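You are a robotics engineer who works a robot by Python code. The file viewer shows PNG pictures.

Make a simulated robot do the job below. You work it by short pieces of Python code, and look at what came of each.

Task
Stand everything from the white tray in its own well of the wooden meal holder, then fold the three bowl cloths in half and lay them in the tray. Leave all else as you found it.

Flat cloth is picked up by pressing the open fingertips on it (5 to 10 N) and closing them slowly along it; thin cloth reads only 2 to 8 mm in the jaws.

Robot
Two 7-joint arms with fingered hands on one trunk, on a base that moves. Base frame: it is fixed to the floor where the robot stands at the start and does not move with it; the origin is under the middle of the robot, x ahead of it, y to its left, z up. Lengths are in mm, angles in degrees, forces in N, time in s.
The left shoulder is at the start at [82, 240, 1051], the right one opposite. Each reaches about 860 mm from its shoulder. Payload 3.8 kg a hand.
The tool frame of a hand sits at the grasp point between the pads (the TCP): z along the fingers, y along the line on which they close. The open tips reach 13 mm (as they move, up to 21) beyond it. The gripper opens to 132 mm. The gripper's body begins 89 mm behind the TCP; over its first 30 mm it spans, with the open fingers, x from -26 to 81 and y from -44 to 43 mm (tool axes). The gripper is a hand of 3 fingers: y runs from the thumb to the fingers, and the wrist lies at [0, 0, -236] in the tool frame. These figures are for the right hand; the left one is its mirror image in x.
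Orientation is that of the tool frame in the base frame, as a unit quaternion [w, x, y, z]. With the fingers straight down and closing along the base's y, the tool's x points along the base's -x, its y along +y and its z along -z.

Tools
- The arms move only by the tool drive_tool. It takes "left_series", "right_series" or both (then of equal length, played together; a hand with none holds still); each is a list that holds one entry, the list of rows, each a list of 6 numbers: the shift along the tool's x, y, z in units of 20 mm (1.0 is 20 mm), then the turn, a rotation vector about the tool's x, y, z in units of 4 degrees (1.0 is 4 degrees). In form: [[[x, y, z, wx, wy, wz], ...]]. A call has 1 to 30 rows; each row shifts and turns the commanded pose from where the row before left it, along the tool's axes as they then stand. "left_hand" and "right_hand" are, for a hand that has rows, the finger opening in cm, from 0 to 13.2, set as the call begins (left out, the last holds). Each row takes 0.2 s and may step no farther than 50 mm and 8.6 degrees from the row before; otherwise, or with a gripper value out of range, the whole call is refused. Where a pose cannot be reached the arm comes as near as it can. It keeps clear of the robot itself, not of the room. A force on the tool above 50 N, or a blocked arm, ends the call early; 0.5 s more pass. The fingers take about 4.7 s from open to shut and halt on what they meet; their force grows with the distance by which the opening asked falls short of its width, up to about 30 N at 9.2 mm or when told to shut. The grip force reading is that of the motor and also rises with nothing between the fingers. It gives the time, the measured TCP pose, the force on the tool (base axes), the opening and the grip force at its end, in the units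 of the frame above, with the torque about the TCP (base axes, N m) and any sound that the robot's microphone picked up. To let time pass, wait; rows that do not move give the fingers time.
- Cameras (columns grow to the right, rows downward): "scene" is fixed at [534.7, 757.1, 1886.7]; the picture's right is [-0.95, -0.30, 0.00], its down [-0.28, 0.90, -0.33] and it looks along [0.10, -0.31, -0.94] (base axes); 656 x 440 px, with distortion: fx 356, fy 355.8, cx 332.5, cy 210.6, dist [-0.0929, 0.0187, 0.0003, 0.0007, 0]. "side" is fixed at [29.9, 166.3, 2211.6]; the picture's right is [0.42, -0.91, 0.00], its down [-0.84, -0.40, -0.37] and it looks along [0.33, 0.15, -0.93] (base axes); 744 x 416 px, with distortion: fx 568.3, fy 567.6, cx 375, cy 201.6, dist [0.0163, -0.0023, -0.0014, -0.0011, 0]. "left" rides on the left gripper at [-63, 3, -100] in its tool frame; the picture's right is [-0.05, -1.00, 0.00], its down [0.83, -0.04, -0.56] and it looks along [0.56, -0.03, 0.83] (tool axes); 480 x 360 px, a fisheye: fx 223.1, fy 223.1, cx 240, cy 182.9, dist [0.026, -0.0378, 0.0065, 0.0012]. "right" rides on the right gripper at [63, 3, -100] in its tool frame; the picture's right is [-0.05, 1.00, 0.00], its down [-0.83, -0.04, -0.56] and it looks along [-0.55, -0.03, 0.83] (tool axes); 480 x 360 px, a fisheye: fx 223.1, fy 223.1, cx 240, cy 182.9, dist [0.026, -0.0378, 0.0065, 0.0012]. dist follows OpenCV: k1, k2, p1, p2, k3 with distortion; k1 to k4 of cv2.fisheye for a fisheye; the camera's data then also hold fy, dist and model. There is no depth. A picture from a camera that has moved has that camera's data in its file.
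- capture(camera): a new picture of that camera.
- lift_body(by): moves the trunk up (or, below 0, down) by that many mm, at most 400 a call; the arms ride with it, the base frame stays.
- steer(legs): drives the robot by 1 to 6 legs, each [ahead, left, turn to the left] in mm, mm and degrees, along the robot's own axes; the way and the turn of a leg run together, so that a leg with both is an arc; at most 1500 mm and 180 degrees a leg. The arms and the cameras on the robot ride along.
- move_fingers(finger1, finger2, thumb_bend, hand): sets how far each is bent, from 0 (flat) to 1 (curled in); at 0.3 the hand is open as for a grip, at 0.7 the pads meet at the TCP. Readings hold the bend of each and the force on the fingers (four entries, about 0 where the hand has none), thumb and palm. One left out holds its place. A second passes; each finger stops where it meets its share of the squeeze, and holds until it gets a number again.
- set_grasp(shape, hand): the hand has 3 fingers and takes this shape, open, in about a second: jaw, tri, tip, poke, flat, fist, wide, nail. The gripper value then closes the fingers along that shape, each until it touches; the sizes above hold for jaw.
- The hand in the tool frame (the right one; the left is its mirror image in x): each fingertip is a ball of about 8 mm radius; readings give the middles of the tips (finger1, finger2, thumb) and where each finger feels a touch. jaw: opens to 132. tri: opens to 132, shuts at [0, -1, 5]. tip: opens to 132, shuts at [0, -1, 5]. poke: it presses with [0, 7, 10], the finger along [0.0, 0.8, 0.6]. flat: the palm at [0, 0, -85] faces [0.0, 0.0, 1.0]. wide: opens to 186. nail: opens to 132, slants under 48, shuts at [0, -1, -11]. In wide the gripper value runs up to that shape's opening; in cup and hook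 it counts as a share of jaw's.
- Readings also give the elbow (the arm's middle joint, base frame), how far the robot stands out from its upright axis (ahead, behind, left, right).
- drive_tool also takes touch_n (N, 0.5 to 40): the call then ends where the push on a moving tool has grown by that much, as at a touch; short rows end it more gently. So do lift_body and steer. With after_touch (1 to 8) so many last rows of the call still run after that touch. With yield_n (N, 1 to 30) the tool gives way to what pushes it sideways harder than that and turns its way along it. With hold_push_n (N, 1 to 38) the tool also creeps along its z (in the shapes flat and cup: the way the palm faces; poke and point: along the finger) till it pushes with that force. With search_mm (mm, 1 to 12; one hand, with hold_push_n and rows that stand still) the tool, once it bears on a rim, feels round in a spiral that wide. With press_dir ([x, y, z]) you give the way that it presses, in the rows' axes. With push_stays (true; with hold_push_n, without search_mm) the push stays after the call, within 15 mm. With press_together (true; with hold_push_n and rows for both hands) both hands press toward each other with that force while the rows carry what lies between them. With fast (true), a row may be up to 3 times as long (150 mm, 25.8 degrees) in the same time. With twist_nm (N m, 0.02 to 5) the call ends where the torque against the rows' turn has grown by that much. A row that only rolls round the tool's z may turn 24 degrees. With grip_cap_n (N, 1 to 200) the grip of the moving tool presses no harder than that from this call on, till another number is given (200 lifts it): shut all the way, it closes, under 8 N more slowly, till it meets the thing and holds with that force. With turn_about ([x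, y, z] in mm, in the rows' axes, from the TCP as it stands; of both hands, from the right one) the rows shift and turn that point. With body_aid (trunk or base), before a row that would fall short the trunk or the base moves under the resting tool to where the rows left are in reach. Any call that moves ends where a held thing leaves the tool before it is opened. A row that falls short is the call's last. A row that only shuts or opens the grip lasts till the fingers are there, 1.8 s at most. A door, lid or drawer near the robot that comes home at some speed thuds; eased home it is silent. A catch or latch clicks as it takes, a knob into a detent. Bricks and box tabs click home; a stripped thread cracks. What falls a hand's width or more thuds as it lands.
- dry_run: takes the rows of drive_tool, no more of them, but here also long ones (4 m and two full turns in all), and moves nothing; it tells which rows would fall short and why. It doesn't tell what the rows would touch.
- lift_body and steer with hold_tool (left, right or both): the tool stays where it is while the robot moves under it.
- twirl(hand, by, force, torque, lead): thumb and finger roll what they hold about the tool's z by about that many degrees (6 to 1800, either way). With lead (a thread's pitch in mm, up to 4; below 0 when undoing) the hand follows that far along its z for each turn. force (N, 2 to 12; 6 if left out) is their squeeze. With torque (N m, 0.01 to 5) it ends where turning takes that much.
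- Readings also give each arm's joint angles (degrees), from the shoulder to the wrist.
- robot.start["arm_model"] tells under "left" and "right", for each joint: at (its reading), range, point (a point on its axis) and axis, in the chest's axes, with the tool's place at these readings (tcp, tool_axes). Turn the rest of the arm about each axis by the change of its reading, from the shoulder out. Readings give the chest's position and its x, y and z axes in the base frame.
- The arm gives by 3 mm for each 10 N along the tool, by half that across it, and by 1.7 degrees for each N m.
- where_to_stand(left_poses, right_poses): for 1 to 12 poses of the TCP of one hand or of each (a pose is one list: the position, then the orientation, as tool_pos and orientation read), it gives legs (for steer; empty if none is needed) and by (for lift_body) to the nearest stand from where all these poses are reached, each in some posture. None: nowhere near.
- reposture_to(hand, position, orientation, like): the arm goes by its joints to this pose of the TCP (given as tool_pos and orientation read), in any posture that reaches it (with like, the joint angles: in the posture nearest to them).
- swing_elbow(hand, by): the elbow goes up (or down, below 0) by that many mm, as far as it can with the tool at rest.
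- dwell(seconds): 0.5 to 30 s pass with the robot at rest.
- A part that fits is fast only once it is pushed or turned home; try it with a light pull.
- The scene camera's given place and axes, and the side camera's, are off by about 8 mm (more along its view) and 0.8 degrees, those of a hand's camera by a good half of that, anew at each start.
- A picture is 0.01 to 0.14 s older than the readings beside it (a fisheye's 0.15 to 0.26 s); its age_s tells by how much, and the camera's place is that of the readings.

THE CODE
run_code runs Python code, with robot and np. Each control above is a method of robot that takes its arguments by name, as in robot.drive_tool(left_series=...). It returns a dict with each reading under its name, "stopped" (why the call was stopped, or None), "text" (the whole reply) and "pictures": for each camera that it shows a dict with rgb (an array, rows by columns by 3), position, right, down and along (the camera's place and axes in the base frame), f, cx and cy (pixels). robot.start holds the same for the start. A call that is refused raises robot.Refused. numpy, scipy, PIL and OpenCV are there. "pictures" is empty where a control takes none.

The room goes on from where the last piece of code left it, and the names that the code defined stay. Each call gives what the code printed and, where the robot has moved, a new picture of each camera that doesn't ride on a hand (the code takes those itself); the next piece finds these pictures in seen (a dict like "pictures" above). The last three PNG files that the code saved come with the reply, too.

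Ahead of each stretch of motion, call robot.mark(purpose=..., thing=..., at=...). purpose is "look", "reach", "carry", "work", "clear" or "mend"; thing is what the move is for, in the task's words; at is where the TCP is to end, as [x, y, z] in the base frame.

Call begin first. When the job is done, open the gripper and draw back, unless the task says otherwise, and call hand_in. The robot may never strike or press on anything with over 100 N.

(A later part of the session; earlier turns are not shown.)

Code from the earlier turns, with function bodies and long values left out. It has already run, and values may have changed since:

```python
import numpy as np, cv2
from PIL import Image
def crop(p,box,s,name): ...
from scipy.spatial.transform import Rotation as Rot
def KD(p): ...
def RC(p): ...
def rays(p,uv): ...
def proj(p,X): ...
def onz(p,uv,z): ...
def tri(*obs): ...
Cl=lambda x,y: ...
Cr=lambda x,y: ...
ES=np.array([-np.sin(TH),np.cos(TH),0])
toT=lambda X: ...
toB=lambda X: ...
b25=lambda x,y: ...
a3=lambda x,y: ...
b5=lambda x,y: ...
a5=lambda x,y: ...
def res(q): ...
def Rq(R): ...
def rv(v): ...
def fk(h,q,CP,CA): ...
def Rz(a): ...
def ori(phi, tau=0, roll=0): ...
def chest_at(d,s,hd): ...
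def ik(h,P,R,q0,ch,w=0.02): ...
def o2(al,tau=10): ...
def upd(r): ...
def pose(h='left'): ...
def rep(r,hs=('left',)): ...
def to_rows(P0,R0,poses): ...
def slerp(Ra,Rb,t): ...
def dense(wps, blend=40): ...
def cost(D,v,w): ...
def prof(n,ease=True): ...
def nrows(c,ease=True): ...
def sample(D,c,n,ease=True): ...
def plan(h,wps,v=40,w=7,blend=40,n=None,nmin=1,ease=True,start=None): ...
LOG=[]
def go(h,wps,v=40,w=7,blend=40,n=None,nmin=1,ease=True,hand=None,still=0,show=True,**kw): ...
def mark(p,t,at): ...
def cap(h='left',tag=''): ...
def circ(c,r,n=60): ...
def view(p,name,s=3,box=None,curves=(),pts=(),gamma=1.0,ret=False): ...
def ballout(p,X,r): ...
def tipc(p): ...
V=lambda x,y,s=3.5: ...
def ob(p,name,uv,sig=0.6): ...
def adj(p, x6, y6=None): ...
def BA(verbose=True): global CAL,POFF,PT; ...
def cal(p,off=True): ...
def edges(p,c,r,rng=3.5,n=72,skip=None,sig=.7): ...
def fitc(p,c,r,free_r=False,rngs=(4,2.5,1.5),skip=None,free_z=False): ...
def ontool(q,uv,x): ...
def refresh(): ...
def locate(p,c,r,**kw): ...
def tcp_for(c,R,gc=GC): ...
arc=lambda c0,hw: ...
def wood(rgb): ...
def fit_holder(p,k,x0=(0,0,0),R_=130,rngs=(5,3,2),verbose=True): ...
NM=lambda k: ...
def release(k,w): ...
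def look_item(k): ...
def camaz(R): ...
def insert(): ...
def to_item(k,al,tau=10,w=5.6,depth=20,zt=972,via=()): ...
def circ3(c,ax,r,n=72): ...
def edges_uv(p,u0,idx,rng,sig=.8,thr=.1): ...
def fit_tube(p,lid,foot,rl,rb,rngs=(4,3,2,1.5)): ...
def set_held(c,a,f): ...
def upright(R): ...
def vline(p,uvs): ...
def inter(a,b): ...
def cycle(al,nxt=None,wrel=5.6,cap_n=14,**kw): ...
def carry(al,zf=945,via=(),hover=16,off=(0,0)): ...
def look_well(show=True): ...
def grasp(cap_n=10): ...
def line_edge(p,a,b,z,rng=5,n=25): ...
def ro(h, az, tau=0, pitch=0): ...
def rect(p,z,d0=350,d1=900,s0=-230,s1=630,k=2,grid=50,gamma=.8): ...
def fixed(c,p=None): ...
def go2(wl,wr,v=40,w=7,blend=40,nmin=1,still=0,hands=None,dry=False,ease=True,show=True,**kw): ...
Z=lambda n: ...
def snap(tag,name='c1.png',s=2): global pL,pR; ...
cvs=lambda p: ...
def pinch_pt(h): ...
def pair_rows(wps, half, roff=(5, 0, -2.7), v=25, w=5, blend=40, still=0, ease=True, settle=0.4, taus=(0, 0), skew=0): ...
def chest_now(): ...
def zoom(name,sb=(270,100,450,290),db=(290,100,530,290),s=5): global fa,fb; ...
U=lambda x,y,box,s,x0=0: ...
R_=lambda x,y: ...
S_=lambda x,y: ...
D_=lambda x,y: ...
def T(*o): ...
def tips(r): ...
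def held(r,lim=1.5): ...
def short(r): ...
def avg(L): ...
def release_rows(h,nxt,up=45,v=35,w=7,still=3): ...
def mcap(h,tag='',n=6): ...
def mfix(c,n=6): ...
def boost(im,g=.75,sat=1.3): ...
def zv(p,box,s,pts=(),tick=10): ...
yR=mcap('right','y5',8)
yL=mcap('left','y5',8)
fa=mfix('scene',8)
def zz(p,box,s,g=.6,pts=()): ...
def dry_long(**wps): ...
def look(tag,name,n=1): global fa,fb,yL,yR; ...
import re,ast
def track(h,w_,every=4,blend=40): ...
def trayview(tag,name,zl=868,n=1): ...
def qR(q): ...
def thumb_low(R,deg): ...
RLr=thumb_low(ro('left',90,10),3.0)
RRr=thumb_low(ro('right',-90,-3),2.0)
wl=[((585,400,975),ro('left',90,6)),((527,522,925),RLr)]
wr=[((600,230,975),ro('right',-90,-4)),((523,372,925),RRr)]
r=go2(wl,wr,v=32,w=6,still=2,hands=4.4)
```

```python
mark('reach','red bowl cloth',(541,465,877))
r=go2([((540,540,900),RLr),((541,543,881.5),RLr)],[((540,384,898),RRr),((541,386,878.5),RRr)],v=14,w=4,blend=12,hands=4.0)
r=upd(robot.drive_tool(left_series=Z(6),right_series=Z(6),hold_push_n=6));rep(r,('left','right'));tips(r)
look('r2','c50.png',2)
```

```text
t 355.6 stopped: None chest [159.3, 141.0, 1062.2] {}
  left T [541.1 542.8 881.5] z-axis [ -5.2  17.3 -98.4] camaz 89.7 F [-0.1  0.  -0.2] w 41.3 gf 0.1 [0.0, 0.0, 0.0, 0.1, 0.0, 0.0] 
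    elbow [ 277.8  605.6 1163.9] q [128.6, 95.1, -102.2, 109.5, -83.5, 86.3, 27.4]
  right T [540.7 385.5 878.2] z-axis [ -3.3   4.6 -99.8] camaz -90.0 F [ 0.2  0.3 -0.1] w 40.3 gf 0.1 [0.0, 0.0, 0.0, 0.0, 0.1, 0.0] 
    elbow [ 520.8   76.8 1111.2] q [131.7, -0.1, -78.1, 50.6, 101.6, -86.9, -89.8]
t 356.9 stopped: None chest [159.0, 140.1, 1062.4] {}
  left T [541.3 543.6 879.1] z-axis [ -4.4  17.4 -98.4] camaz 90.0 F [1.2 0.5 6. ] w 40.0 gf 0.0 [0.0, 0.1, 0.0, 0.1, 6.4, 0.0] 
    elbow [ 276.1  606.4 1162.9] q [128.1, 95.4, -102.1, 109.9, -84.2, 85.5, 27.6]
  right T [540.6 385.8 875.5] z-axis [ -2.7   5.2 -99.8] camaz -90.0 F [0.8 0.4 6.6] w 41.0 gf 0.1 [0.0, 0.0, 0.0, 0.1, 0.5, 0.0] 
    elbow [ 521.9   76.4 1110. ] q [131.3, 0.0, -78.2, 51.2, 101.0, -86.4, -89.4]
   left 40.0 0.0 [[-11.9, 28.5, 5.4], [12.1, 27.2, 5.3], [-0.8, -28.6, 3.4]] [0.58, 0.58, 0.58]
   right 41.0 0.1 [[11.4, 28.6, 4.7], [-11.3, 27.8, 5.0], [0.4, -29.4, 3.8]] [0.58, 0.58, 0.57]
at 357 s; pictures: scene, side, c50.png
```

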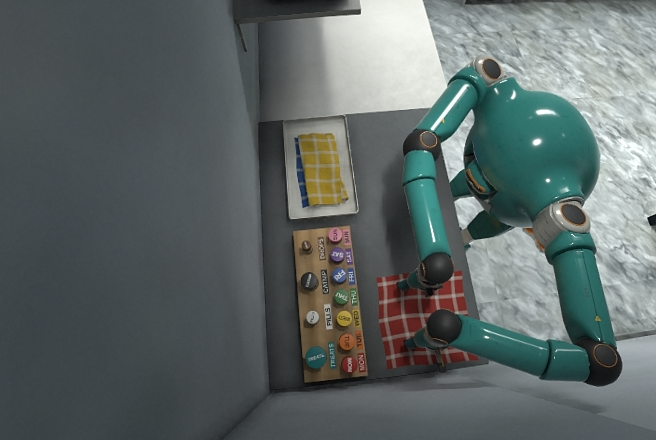

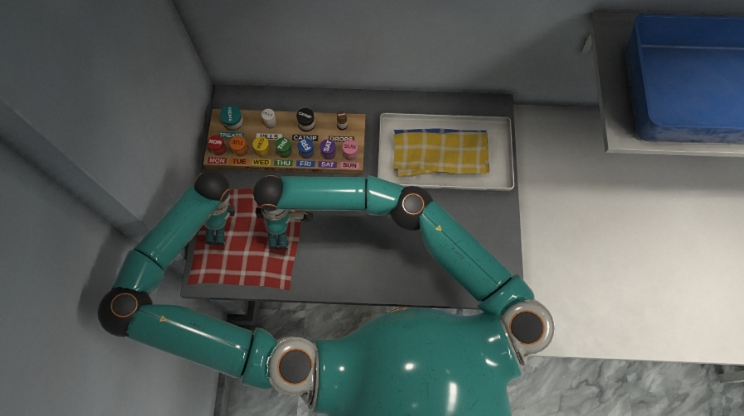

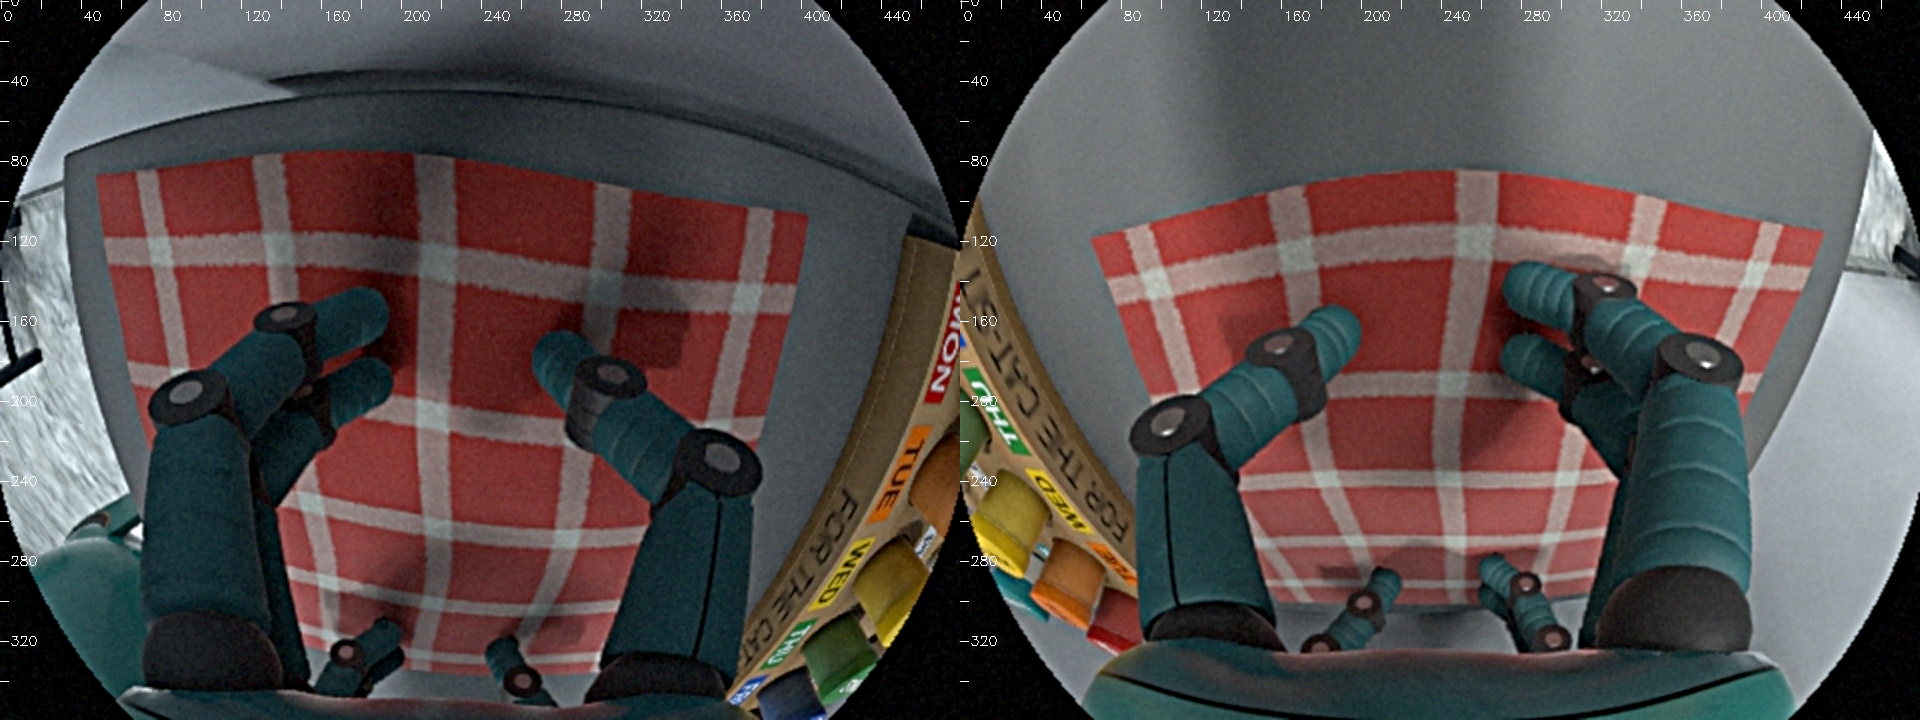

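```python
for h in('left','right'):
    g=lambda t,k:np.array(ast.literal_eval(re.search(h+'_'+k+r': (\[.*?\])\n',t).group(1)))
    t0=LOG[-1];t1=r['text']
    dT=toT(g(t1,'wrist_torque')-g(t0,'wrist_torque'));dF=toT(g(t1,'force')-g(t0,'force'))
    print(h,np.round(dT*1000),dF,'cop d',round(-dT[1]*1000/dF[2],1),'cop s',round(dT[0]*1000/dF[2],1))
print(r['text'][:2500])
```

```text
left [ -21. -176.   10.] [1.3 0.4 6.2] cop d 28.4 cop s -3.3
right [  18. -290.    0.] [0.6 0.1 6.7] cop d 43.3 cop s 2.6
clock: 356.9
left_tool_pos: [284.6, 712.4, 879.1]
left_orientation: [-0.03, 0.832, -0.547, -0.085]
left_force: [0.9, 0.9, 6.0]
left_mean force: [0.49, 0.36, 4.17]
left_wrist_torque: [0.06, -0.18, 0.01]
left_grip_width: 40.0
left_finger_force: 0.0
left_shape: jaw
left_bend: [0.58, 0.58, 0.58]
left_finger forces: [0.0, 0.1, 0.0, 0.1, 6.4, 0.0]
left_fingertips: [[-11.9, 28.5, 5.4], [12.1, 27.2, 5.3], [-0.8, -28.6, 3.4]]
left_touch: [-, -, [5.3, -32.0, 14.0]]
left_joint angles: [128.1, 95.4, -102.1, 109.9, -84.2, 85.5, 27.6]
left_elbow: [16.1, 666.1, 1162.9]
right_tool_pos: [345.9, 567.0, 875.5]
right_orientation: [-0.003, 0.834, -0.551, -0.029]
right_force: [0.6, 0.7, 6.6]
right_mean force: [0.43, 0.55, 4.24]
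right_wrist_torque: [0.06, -0.25, -0.01]
right_grip_width: 41.0
right_finger_force: 0.1
right_shape: jaw
right_bend: [0.58, 0.58, 0.57]
right_finger forces: [0.0, 0.0, 0.0, 0.1, 0.5, 0.0]
right_fingertips: [[11.4, 28.6, 4.7], [-11.3, 27.8, 5.0], [0.4, -29.4, 3.8]]
right_touch: [-, -, [4.8, -32.5, 13.8]]
right_joint angles: [131.3, 0.0, -78.2, 51.2, 101.0, -86.4, -89.4]
right_elbow: [450.1, 275.0, 1110.0]
left joints allow a turn about the tool's z of: [200.0, -140.0]
right joints allow a turn about the tool's z of: [270.0, -80.0]
trunk travel left (down, up): [-364.0, 117.0]
robot x, y, heading: [126.0, 118.0, 34.9]
stands out: [540.0, 280.0, 590.0, 320.0]
chest position: [159.0, 140.1, 1062.4]
chest axes: [[0.7262, 0.504, -0.4676], [-0.5699, 0.8217, 0.0005], [0.3844, 0.2661, 0.884]]
at 357 s; pictures: none, as the robot has not moved
```

```python
base_t=LOG[-1]
def cop(r):
    o={}
    for h in('left','right'):
        g=lambda t,k:np.array(ast.literal_eval(re.search(h+'_'+k+r': (\[.*?\])\n',t).group(1)))
        dT=toT(g(r['text'],'wrist_torque')-g(base_t,'wrist_torque'));dF=toT(g(r['text'],'force')-g(base_t,'force'))
        o[h]=round(float(-dT[1]*1000/dF[2]),1)
    return o
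def rollrows(h,deg,n=5):
    P,R=pose(h);w=R.T@(ES*deg)/4;return [[[0,0,0,*map(float,w)]]+[[0.]*6]*(n-1)]
mark('work','red bowl cloth',(541,465,877))
r=upd(robot.drive_tool(left_series=rollrows('left',-1.1),right_series=rollrows('right',-1.1),hold_push_n=6));rep(r,('left','right'));tips(r);print(cop(r),r['left_touch'],r['right_touch'])
```

```text
t 358.4 stopped: None chest [158.9, 140.2, 1062.4] {}
  left T [540.8 543.6 878.8] z-axis [ -2.8  17.5 -98.4] camaz 90.2 F [1.  0.3 4.9] w 40.0 gf 0.1 [0.1, 0.9, 0.0, 0.0, 4.3, 0.0] 
    elbow [ 273.2  607.5 1161.9] q [128.1, 96.1, -102.0, 110.7, -84.7, 84.8, 28.0]
  right T [540.6 385.8 875.5] z-axis [ -1.5   5.5 -99.8] camaz -90.0 F [-0.4  0.3  6.5] w 39.4 gf 0.0 [0.0, 0.0, 0.0, 0.0, 0.2, 0.0] 
    elbow [ 522.3   75.2 1110.9] q [131.5, 0.2, -78.4, 52.1, 100.5, -86.1, -88.8]
   left 40.0 0.1 [[-11.9, 28.5, 5.4], [12.1, 27.2, 5.3], [-0.8, -28.6, 3.4]] [0.58, 0.58, 0.58]
   right 39.4 0.0 [[11.1, 26.9, 4.3], [-11.3, 27.8, 5.0], [0.4, -29.4, 3.8]] [0.58, 0.58, 0.58]
Traceback (most recent call last):
  File "code126", line 12, in <module>
    r=upd(robot.drive_tool(left_series=rollrows('left',-1.1),right_series=rollrows('right',-1.1),hold_push_n=6));rep(r,('left','right'));tips(r);print(cop(r),r['left_touch'],r['right_touch'])
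                                                                                                                                                                              ~^^^^^^^^^^^^^^^
KeyError: 'right_touch'
at 358 s; pictures: scene, side
```

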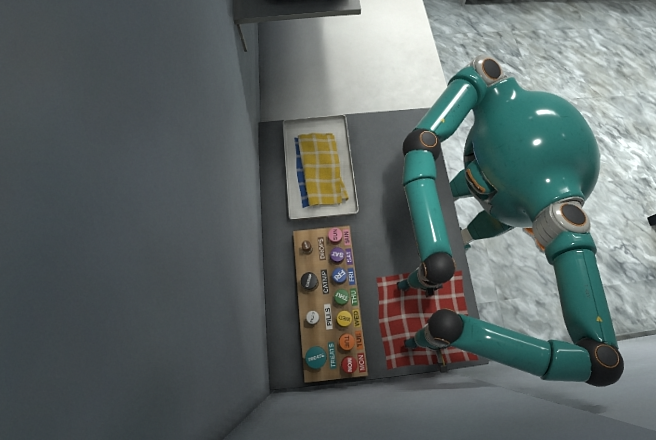

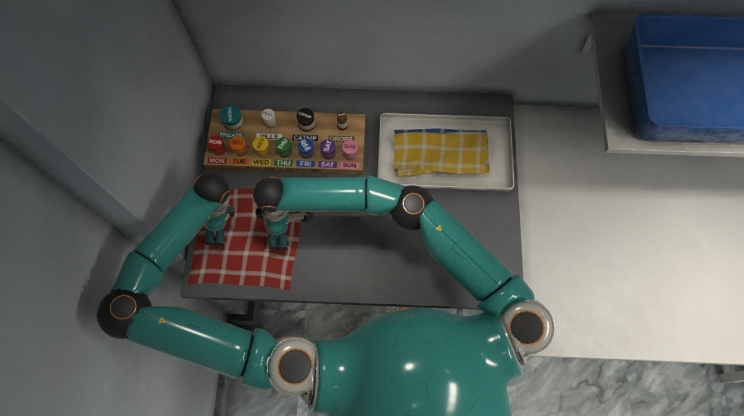

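```python
print(cop(r),r.get('left_touch'))
```

```text
{'left': 7.2, 'right': 11.3} [None, [15.3, 26.7, 13.8], [4.9, -32.2, 13.7]]
at 358 s; pictures: none, as the robot has not moved
```

```python
r=upd(robot.drive_tool(left_series=Z(9),right_series=Z(9),left_hand=0,right_hand=0,hold_push_n=6,grip_cap_n=11));LOG.append(r['text']);rep(r,('left','right'));tips(r)
look('r3','c51.png',2)
Image.fromarray(np.hstack([zz(yL,(160,70,310,240),6,g=.7),zz(yR,(160,70,310,240),6,g=.7)])).save('c52.png')
```

```text
t 361.6 stopped: stopped in row 1 (right hand): the held thing left the tool; the commanded pose is now the measured one chest [159.2, 140.6, 1062.3] {}
  left T [540.3 543.8 878.6] z-axis [ -4.1  17.4 -98.4] camaz 90.0 F [ 0.   0.  -0.6] w 0.0 gf 11.3 [0.0, 0.0, 0.0, 0.1, 0.0, 0.0] 
    elbow [ 275.1  606.6 1162. ] q [127.9, 95.8, -101.9, 110.2, -84.2, 85.3, 27.8]
  right T [540.2 385.8 875. ] z-axis [ -1.8   5.3 -99.8] camaz -90.2 F [0.4 0.9 3.8] w 6.4 gf 0.1 [0.0, 0.0, 0.0, 0.1, 2.0, 0.0] 
    elbow [ 522.5   75.1 1110. ] q [131.4, 0.2, -78.3, 52.2, 100.5, -86.2, -88.5]
   left 0.0 11.3 [[-11.3, 3.5, 6.1], [12.1, 13.4, 2.2], [0.7, -1.0, 2.5]] [0.71, 0.68, 0.7]
   right 6.4 0.1 [[12.1, 8.9, 3.9], [-12.4, -1.3, 4.7], [-0.2, -16.5, 3.0]] [0.7, 0.73, 0.65]
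at 362 s; pictures: scene, side, c51.png, c52.png
```

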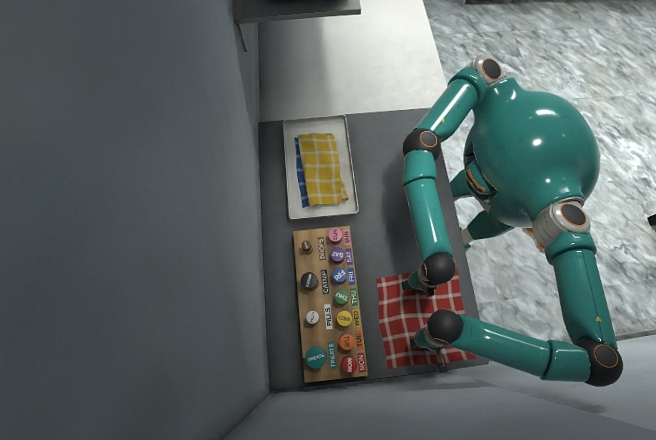

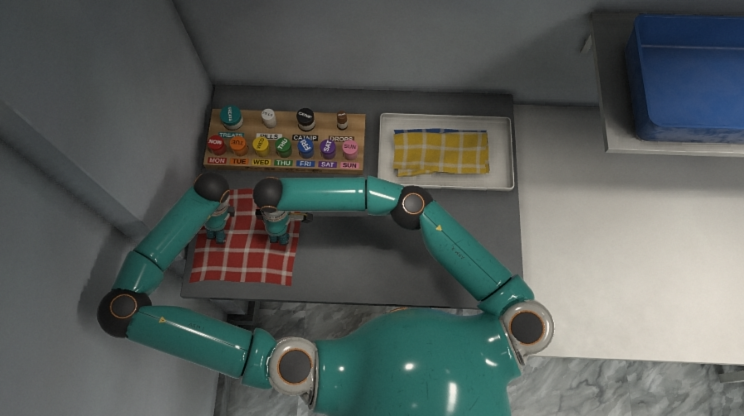

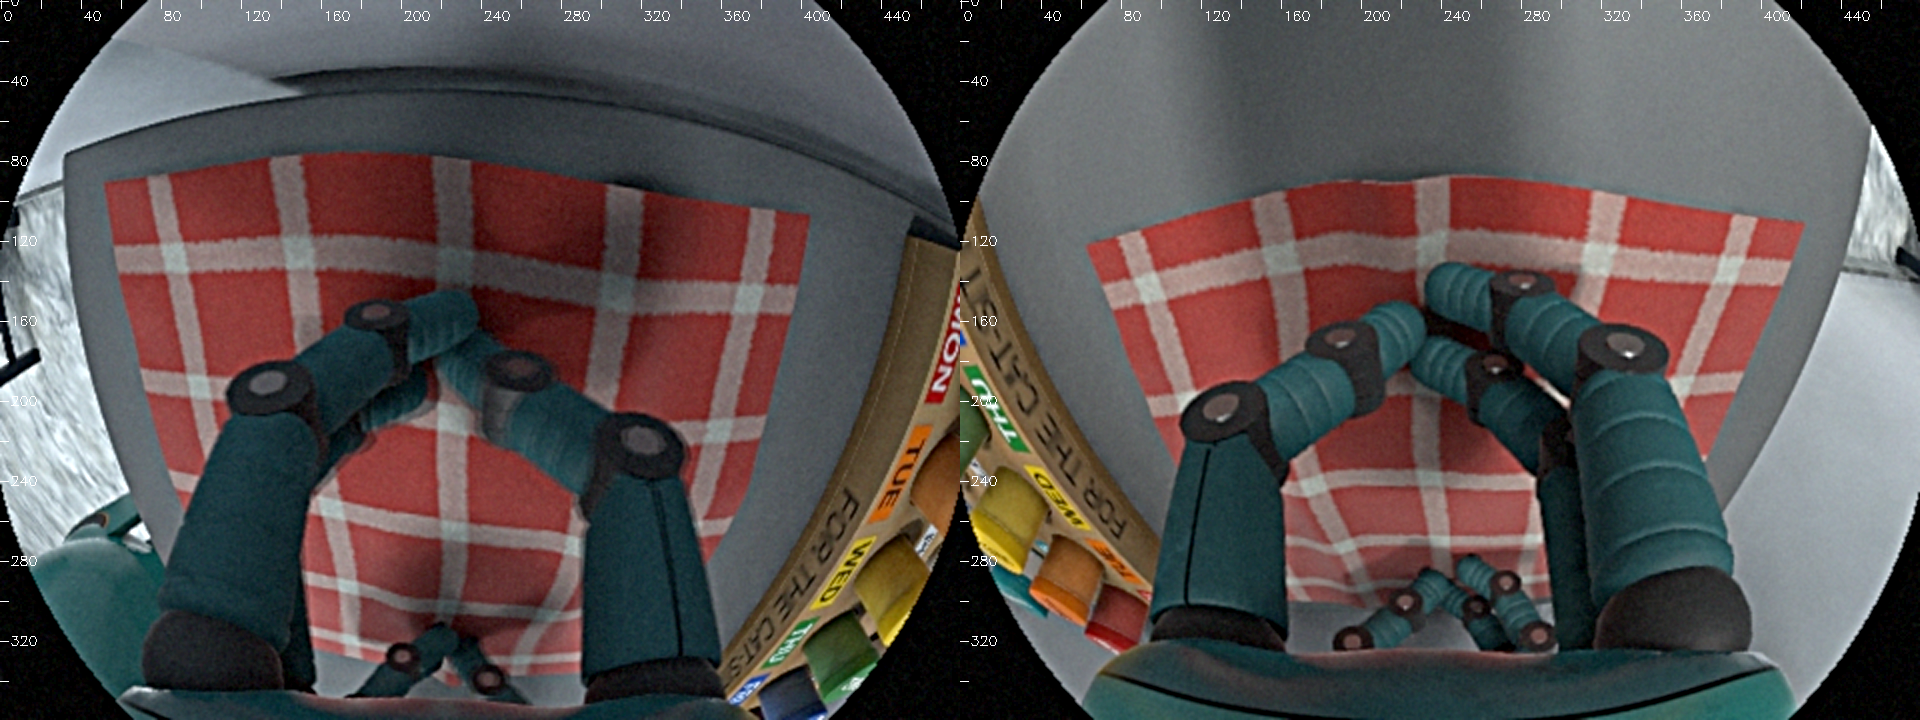

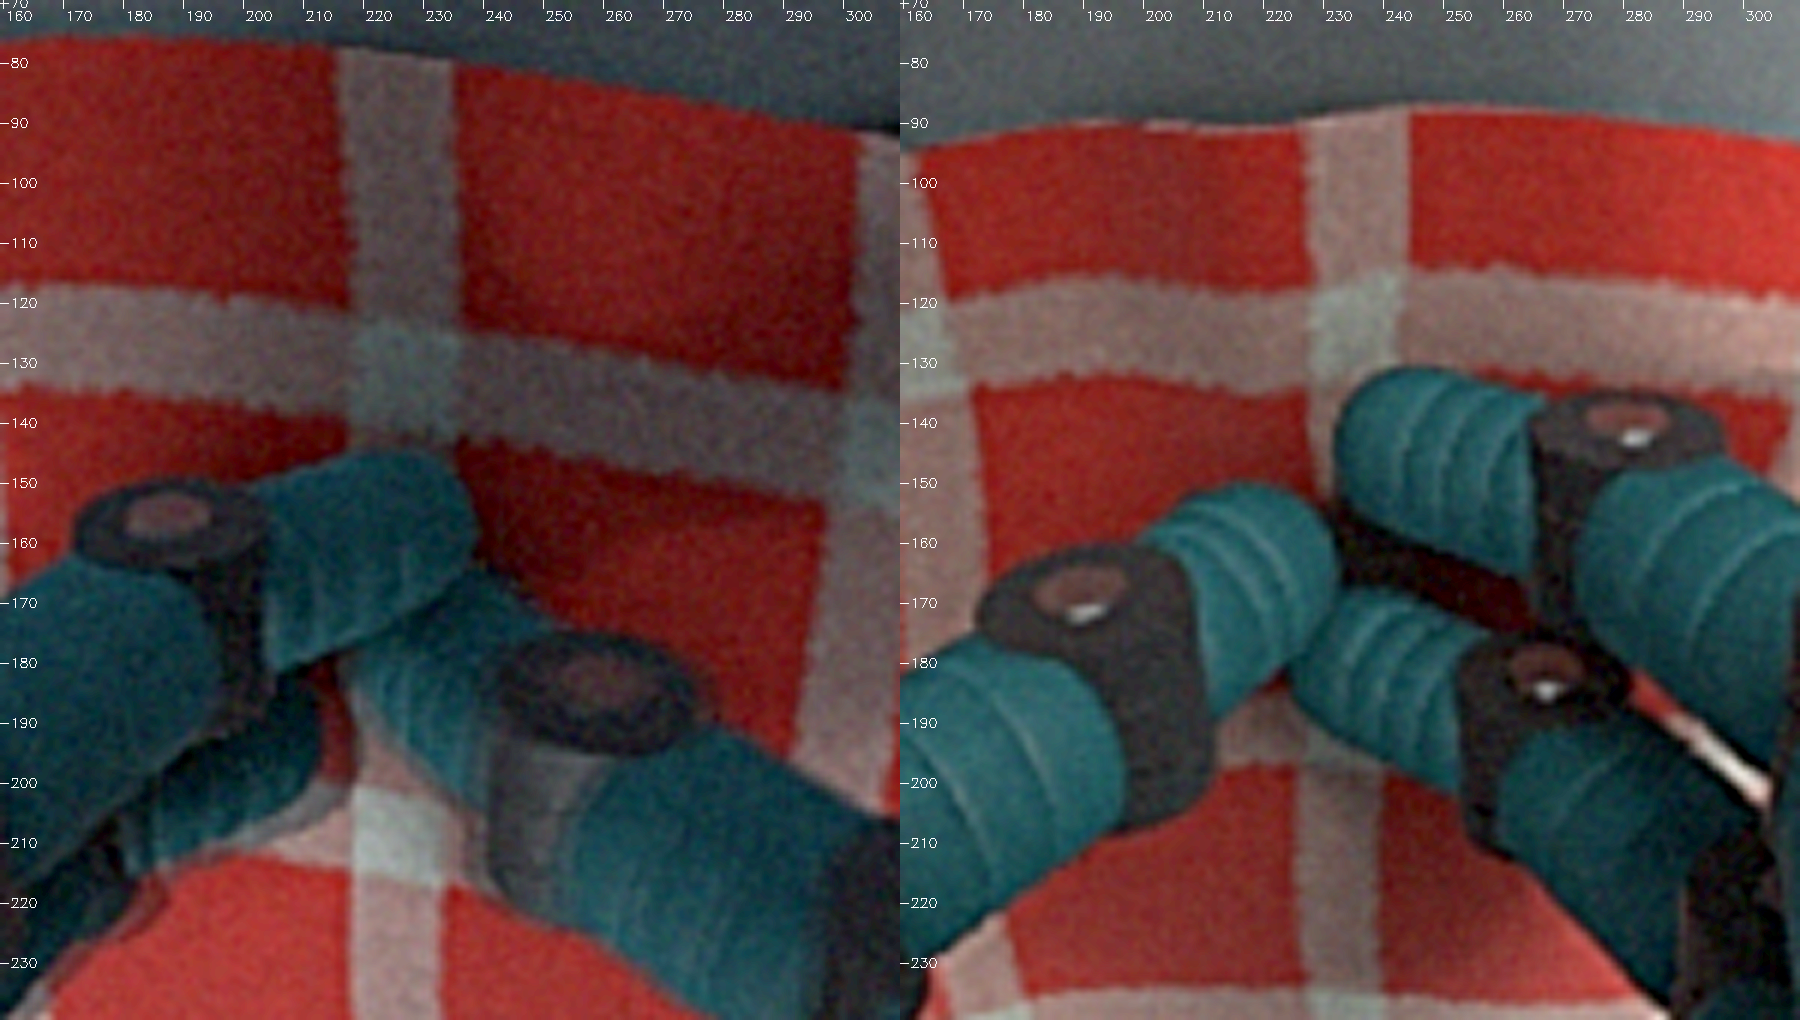

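```python
import linecache
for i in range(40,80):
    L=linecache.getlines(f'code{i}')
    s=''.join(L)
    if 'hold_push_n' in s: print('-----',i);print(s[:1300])
look('r4','c51.png',3)
Image.fromarray(np.hstack([rect(cal(yL,False),861,370,680,320,660,k=2.7),rect(cal(yR,False),859,370,680,290,630,k=2.7)])).save('c53.png')
```

```text
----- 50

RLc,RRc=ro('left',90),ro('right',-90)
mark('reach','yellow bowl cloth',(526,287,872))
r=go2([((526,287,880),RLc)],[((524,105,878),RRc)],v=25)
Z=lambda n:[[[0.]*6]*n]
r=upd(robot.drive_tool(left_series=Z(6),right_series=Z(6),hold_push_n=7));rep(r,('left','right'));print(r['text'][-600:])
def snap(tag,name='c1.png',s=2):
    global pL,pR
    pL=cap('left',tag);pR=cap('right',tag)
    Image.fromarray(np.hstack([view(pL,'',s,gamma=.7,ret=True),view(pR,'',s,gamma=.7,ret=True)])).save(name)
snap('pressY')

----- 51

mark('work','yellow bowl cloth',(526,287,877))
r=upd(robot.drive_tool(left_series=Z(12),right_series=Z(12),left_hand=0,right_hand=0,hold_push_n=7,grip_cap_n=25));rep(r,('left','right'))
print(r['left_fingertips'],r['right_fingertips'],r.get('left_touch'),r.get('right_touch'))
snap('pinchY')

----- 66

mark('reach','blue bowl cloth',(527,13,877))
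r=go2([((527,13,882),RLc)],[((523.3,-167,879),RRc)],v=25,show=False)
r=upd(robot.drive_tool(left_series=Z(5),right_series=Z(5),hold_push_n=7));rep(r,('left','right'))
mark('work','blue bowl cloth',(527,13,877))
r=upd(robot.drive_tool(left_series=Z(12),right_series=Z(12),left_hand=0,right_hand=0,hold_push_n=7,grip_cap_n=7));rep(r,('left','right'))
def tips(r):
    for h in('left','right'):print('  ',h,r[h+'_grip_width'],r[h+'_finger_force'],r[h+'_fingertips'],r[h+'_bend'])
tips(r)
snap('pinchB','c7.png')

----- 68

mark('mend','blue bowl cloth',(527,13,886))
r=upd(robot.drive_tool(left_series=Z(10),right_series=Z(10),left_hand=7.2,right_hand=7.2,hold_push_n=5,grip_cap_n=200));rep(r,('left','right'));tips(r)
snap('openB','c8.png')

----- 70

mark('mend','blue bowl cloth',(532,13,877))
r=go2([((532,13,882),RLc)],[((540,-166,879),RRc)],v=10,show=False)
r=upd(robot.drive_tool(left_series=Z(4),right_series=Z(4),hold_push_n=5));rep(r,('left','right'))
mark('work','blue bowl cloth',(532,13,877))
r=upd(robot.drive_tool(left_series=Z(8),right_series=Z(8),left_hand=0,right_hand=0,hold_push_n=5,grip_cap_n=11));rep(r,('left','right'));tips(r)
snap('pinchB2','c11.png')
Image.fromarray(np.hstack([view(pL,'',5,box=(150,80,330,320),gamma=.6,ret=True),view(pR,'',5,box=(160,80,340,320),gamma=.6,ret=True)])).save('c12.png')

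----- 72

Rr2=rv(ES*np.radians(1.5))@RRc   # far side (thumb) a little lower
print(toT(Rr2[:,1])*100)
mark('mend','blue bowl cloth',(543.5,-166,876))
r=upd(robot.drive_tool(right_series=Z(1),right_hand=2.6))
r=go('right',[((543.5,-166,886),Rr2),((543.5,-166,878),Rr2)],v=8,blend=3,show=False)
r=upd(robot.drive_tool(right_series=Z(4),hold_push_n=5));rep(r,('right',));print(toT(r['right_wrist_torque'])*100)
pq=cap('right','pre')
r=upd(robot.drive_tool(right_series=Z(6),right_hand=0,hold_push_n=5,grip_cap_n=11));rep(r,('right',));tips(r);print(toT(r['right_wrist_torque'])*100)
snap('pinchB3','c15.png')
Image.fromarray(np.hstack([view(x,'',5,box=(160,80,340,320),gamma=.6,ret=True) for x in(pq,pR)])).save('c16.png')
at 362 s; pictures: c51.png, c53.png
```

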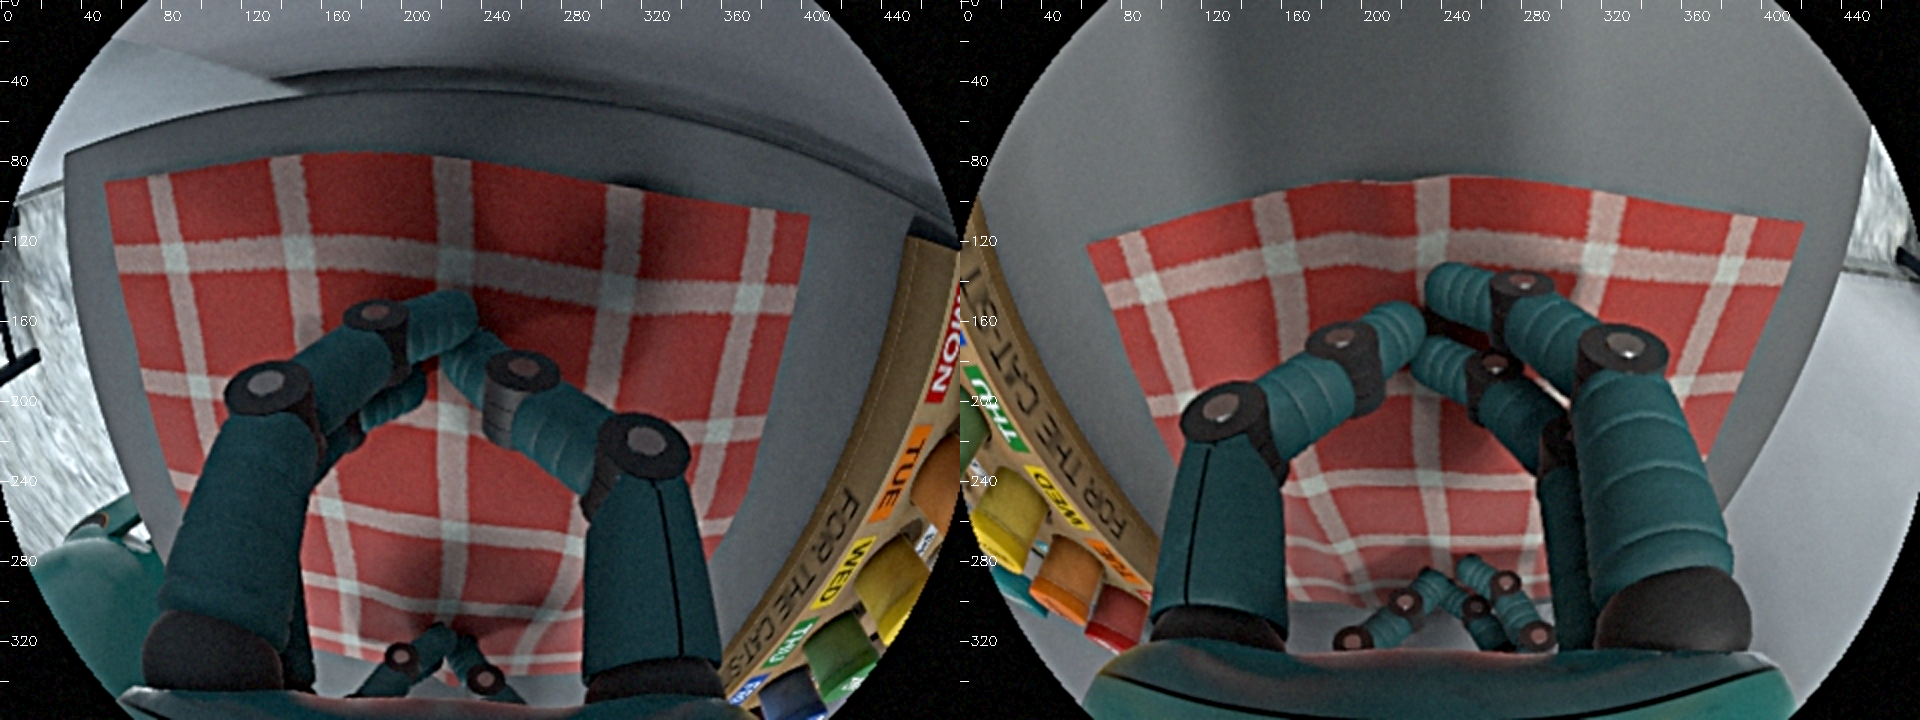

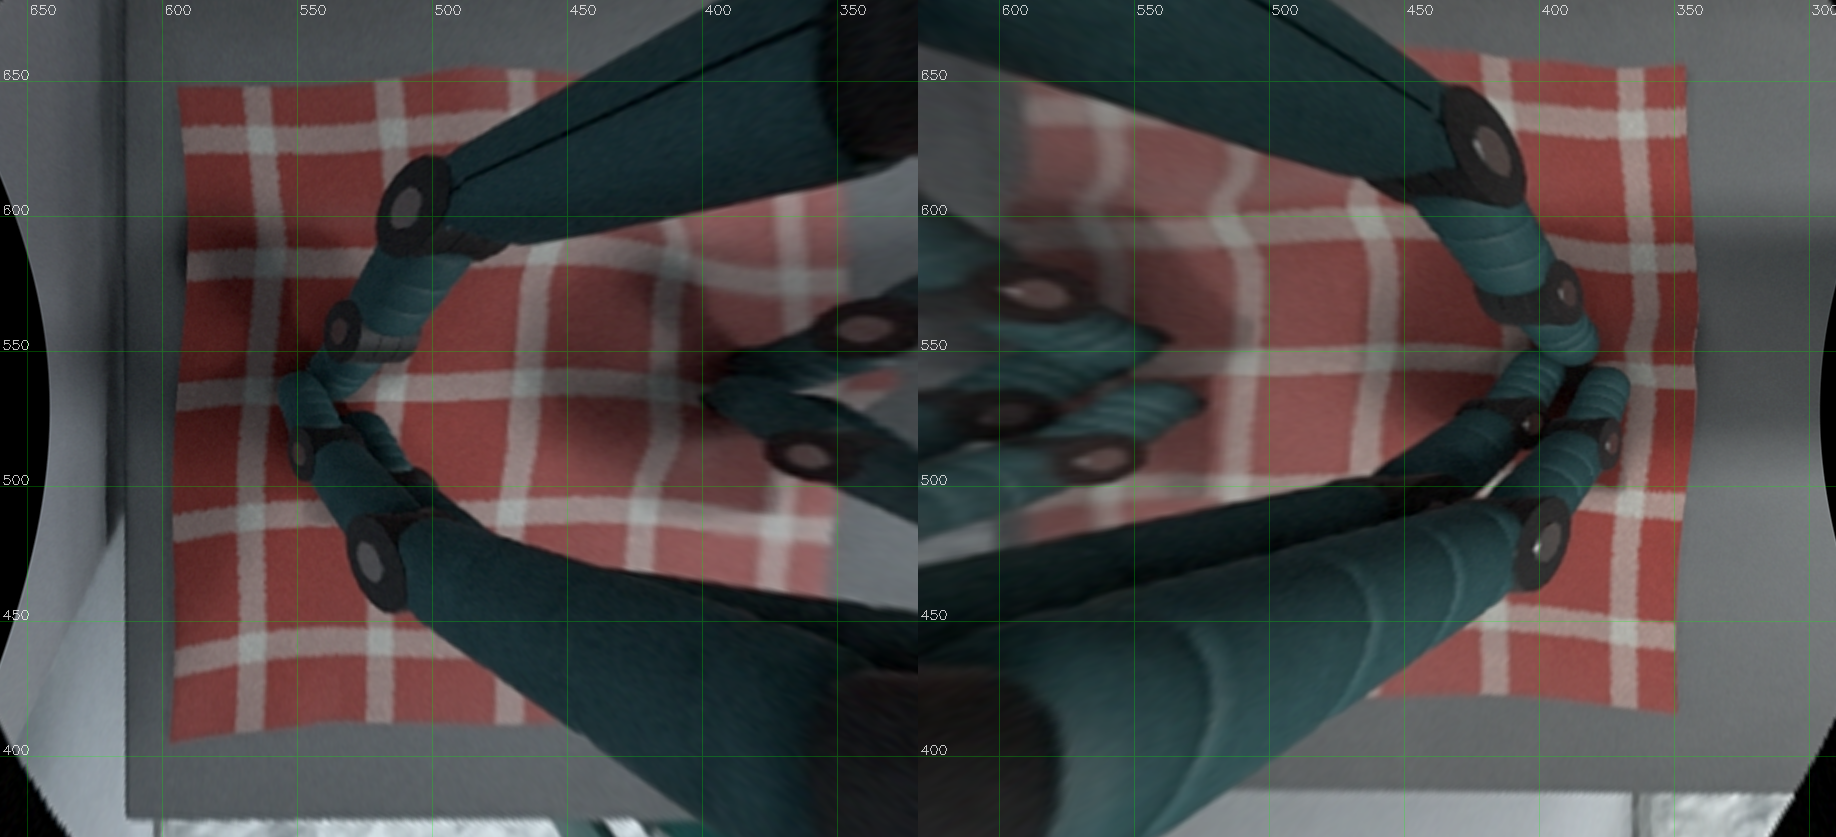

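```python
RLr=thumb_low(ro('left',90,4),0.4);RRr=thumb_low(ro('right',-90,-1),0.6)
mark('mend','red bowl cloth',(548,460,877))
r=go2([((541,541,889),thumb_low(ro('left',90,8),1.2)),((546,534,889),RLr),((546,534,881),RLr)],[((542,386,886),RRr),((551.5,386,886),RRr),((551.5,386,878),RRr)],v=4,w=2,blend=4,nmin=9,hands=5.6,grip_cap_n=200)
base_t=LOG[-1]
r=upd(robot.drive_tool(left_series=Z(6),right_series=Z(6),hold_push_n=9));rep(r,('left','right'));tips(r);print(cop(r))
look('r5','c54.png',2)
```

```text
t 364.6 stopped: None chest [159.3, 140.9, 1062.3] {}
  left T [546.2 534.1 880.6] z-axis [ -0.4   6.7 -99.8] camaz 89.8 F [ 0.2 -0.1 -0.4] w 55.4 gf 0.1 [0.0, 0.1, 0.0, 0.0, 0.0, 0.0] 
    elbow [ 265.5  609.9 1160.9] q [126.9, 97.4, -100.3, 108.9, -79.6, 81.8, 24.0]
  right T [551.4 386.4 876.5] z-axis [  -1.1    1.7 -100. ] camaz -89.8 F [-0.1  0.1  0.1] w 56.0 gf 0.1 [0.0, 0.1, 0.1, 0.1, 0.1, 0.0] 
    elbow [ 510.9   86.5 1109. ] q [132.0, -2.5, -78.2, 45.5, 100.4, -88.8, -92.8]
t 366.3 stopped: None chest [158.9, 140.1, 1062.4] {}
  left T [546.5 533.9 878.2] z-axis [ -0.6   6.8 -99.8] camaz 89.7 F [-0.3  1.8  9.9] w 55.7 gf 0.0 [0.0, 0.0, 0.0, 0.0, 0.1, 0.1] 
    elbow [ 267.6  609.9 1160. ] q [126.3, 97.1, -100.2, 108.5, -79.6, 81.7, 23.7]
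  right T [550.9 386.2 875.5] z-axis [  -1.1    1.7 -100. ] camaz -89.8 F [0.7 1.3 8.4] w 55.7 gf 0.0 [0.0, 0.0, 0.0, 0.1, 4.0, 0.1] 
    elbow [ 509.8   87.  1107. ] q [131.9, -2.7, -78.2, 45.0, 100.1, -88.8, -93.0]
   left 55.7 0.0 [[-12.9, 35.8, 5.0], [11.9, 36.1, 5.1], [-0.1, -36.8, 4.0]] [0.53, 0.53, 0.53]
   right 55.7 0.0 [[12.5, 35.9, 5.1], [-12.3, 37.0, 4.7], [0.1, -37.5, 4.0]] [0.53, 0.53, 0.53]
{'left': -33.3, 'right': 4.4}
at 366 s; pictures: scene, side, c54.png
```

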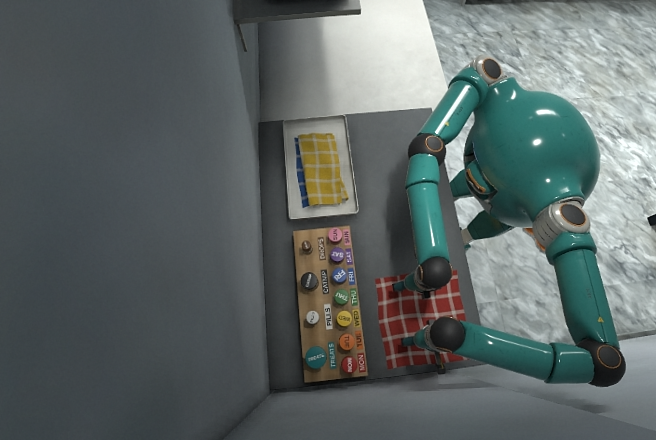

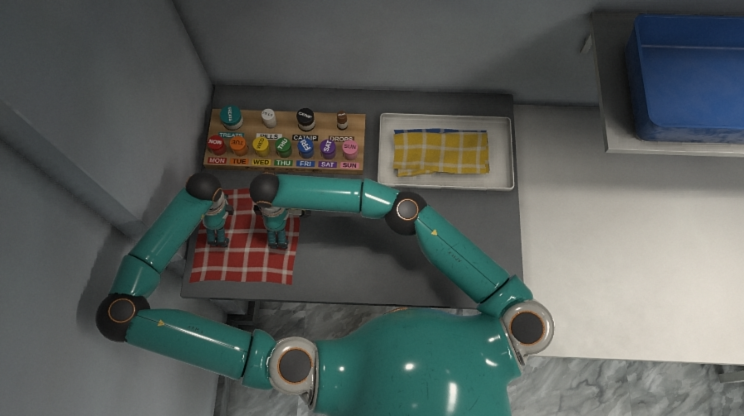

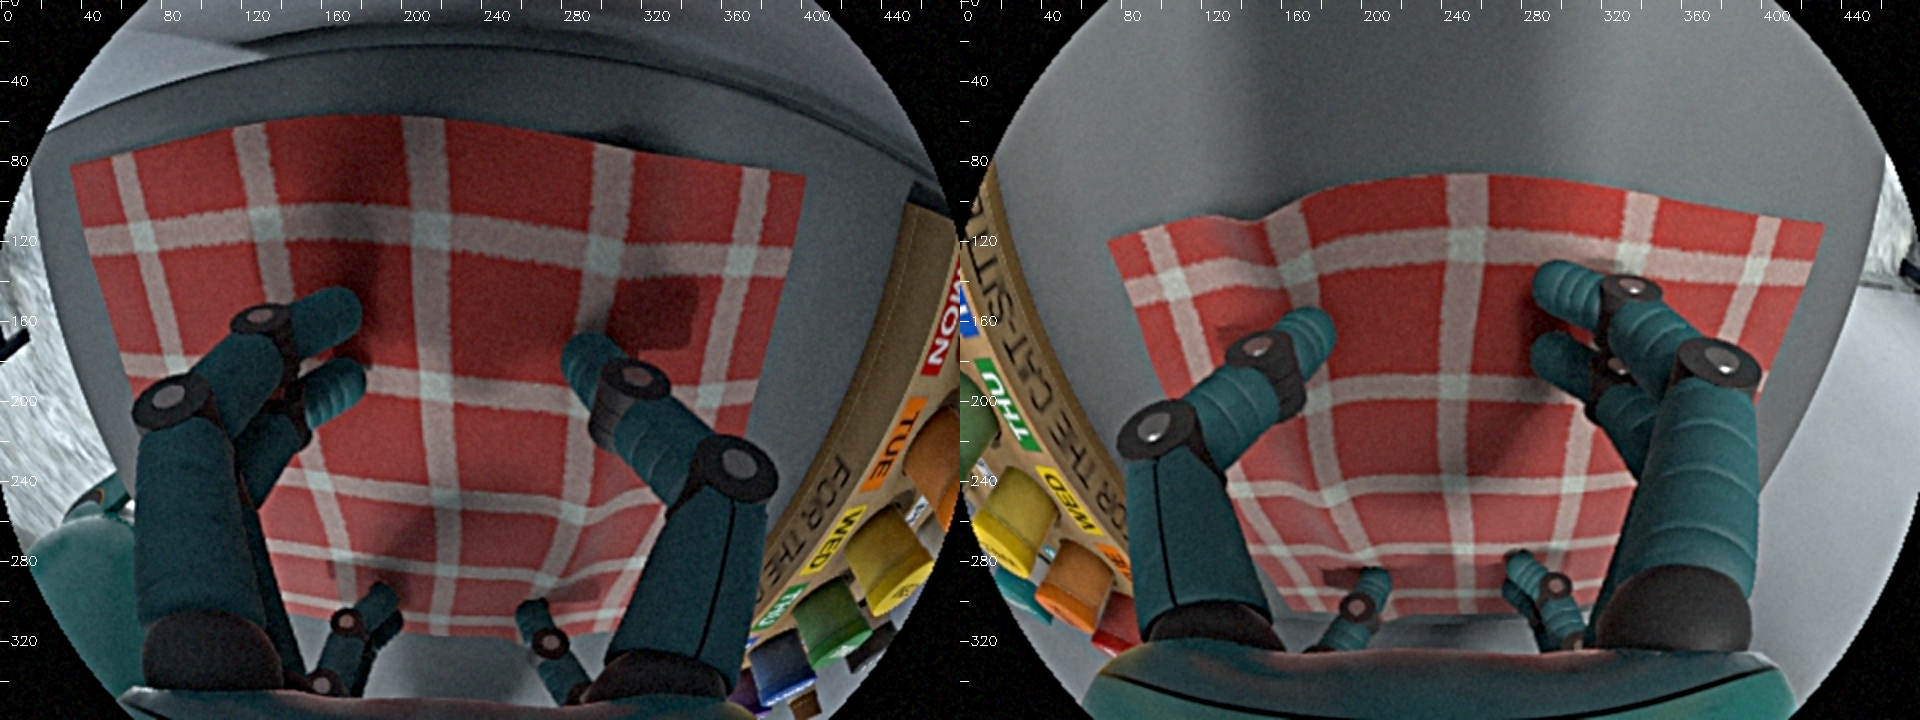

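```python
mark('work','red bowl cloth',(548,460,877))
r=upd(robot.drive_tool(left_series=rollrows('left',0.9,4),right_series=Z(4),hold_push_n=9));c_=cop(r);print(c_,r['left_finger forces'],r['right_finger forces'],toT(r['left_force']),toT(r['right_force']))
if abs(c_['left'])<22:
    r=upd(robot.drive_tool(left_series=Z(4),right_series=Z(4),left_hand=3.4,right_hand=3.4,hold_push_n=9,grip_cap_n=20));LOG.append(r['text']);rep(r,('left','right'));tips(r);print(cop(r))
look('r6','c55.png',2)
```

```text
{'left': -3.5, 'right': -17.1} [0.0, 0.1, 0.0, 0.1, 0.1, 0.0] [0.0, 0.0, 0.0, 0.0, 1.9, 0.0] [ 0.3  1.8 10.8] [0.4 1.5 6.7]
t 368.8 stopped: None chest [158.6, 139.7, 1062.5] {}
  left T [545.3 534.1 875.9] z-axis [ -2.2   6.7 -99.8] camaz 89.8 F [-2.7  1.7 10.6] w 19.2 gf 1.4 [0.0, 0.1, 0.1, 0.0, 1.3, 0.0] 
    elbow [ 270.5  608.8 1159. ] q [125.9, 96.5, -100.3, 107.9, -79.4, 82.0, 23.7]
  right T [549.4 386.4 872.6] z-axis [  -1.5    1.9 -100. ] camaz -89.9 F [-1.2  0.2 10.8] w 19.5 gf 1.9 [0.1, 0.0, 0.0, 0.0, 0.0, 0.0] 
    elbow [ 511.    86.5 1104.9] q [131.5, -2.8, -78.1, 45.1, 100.0, -88.6, -93.0]
   left 19.2 1.4 [[-11.9, 12.8, 3.7], [11.5, 14.3, 2.4], [0.0, -13.1, 1.8]] [0.67, 0.67, 0.65]
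   right 19.5 1.9 [[12.0, 12.0, 2.8], [-11.6, 13.9, 3.2], [-0.7, -12.5, 0.8]] [0.68, 0.68, 0.65]
{'left': -7.0, 'right': -3.8}
at 369 s; pictures: scene, side, c55.png
```

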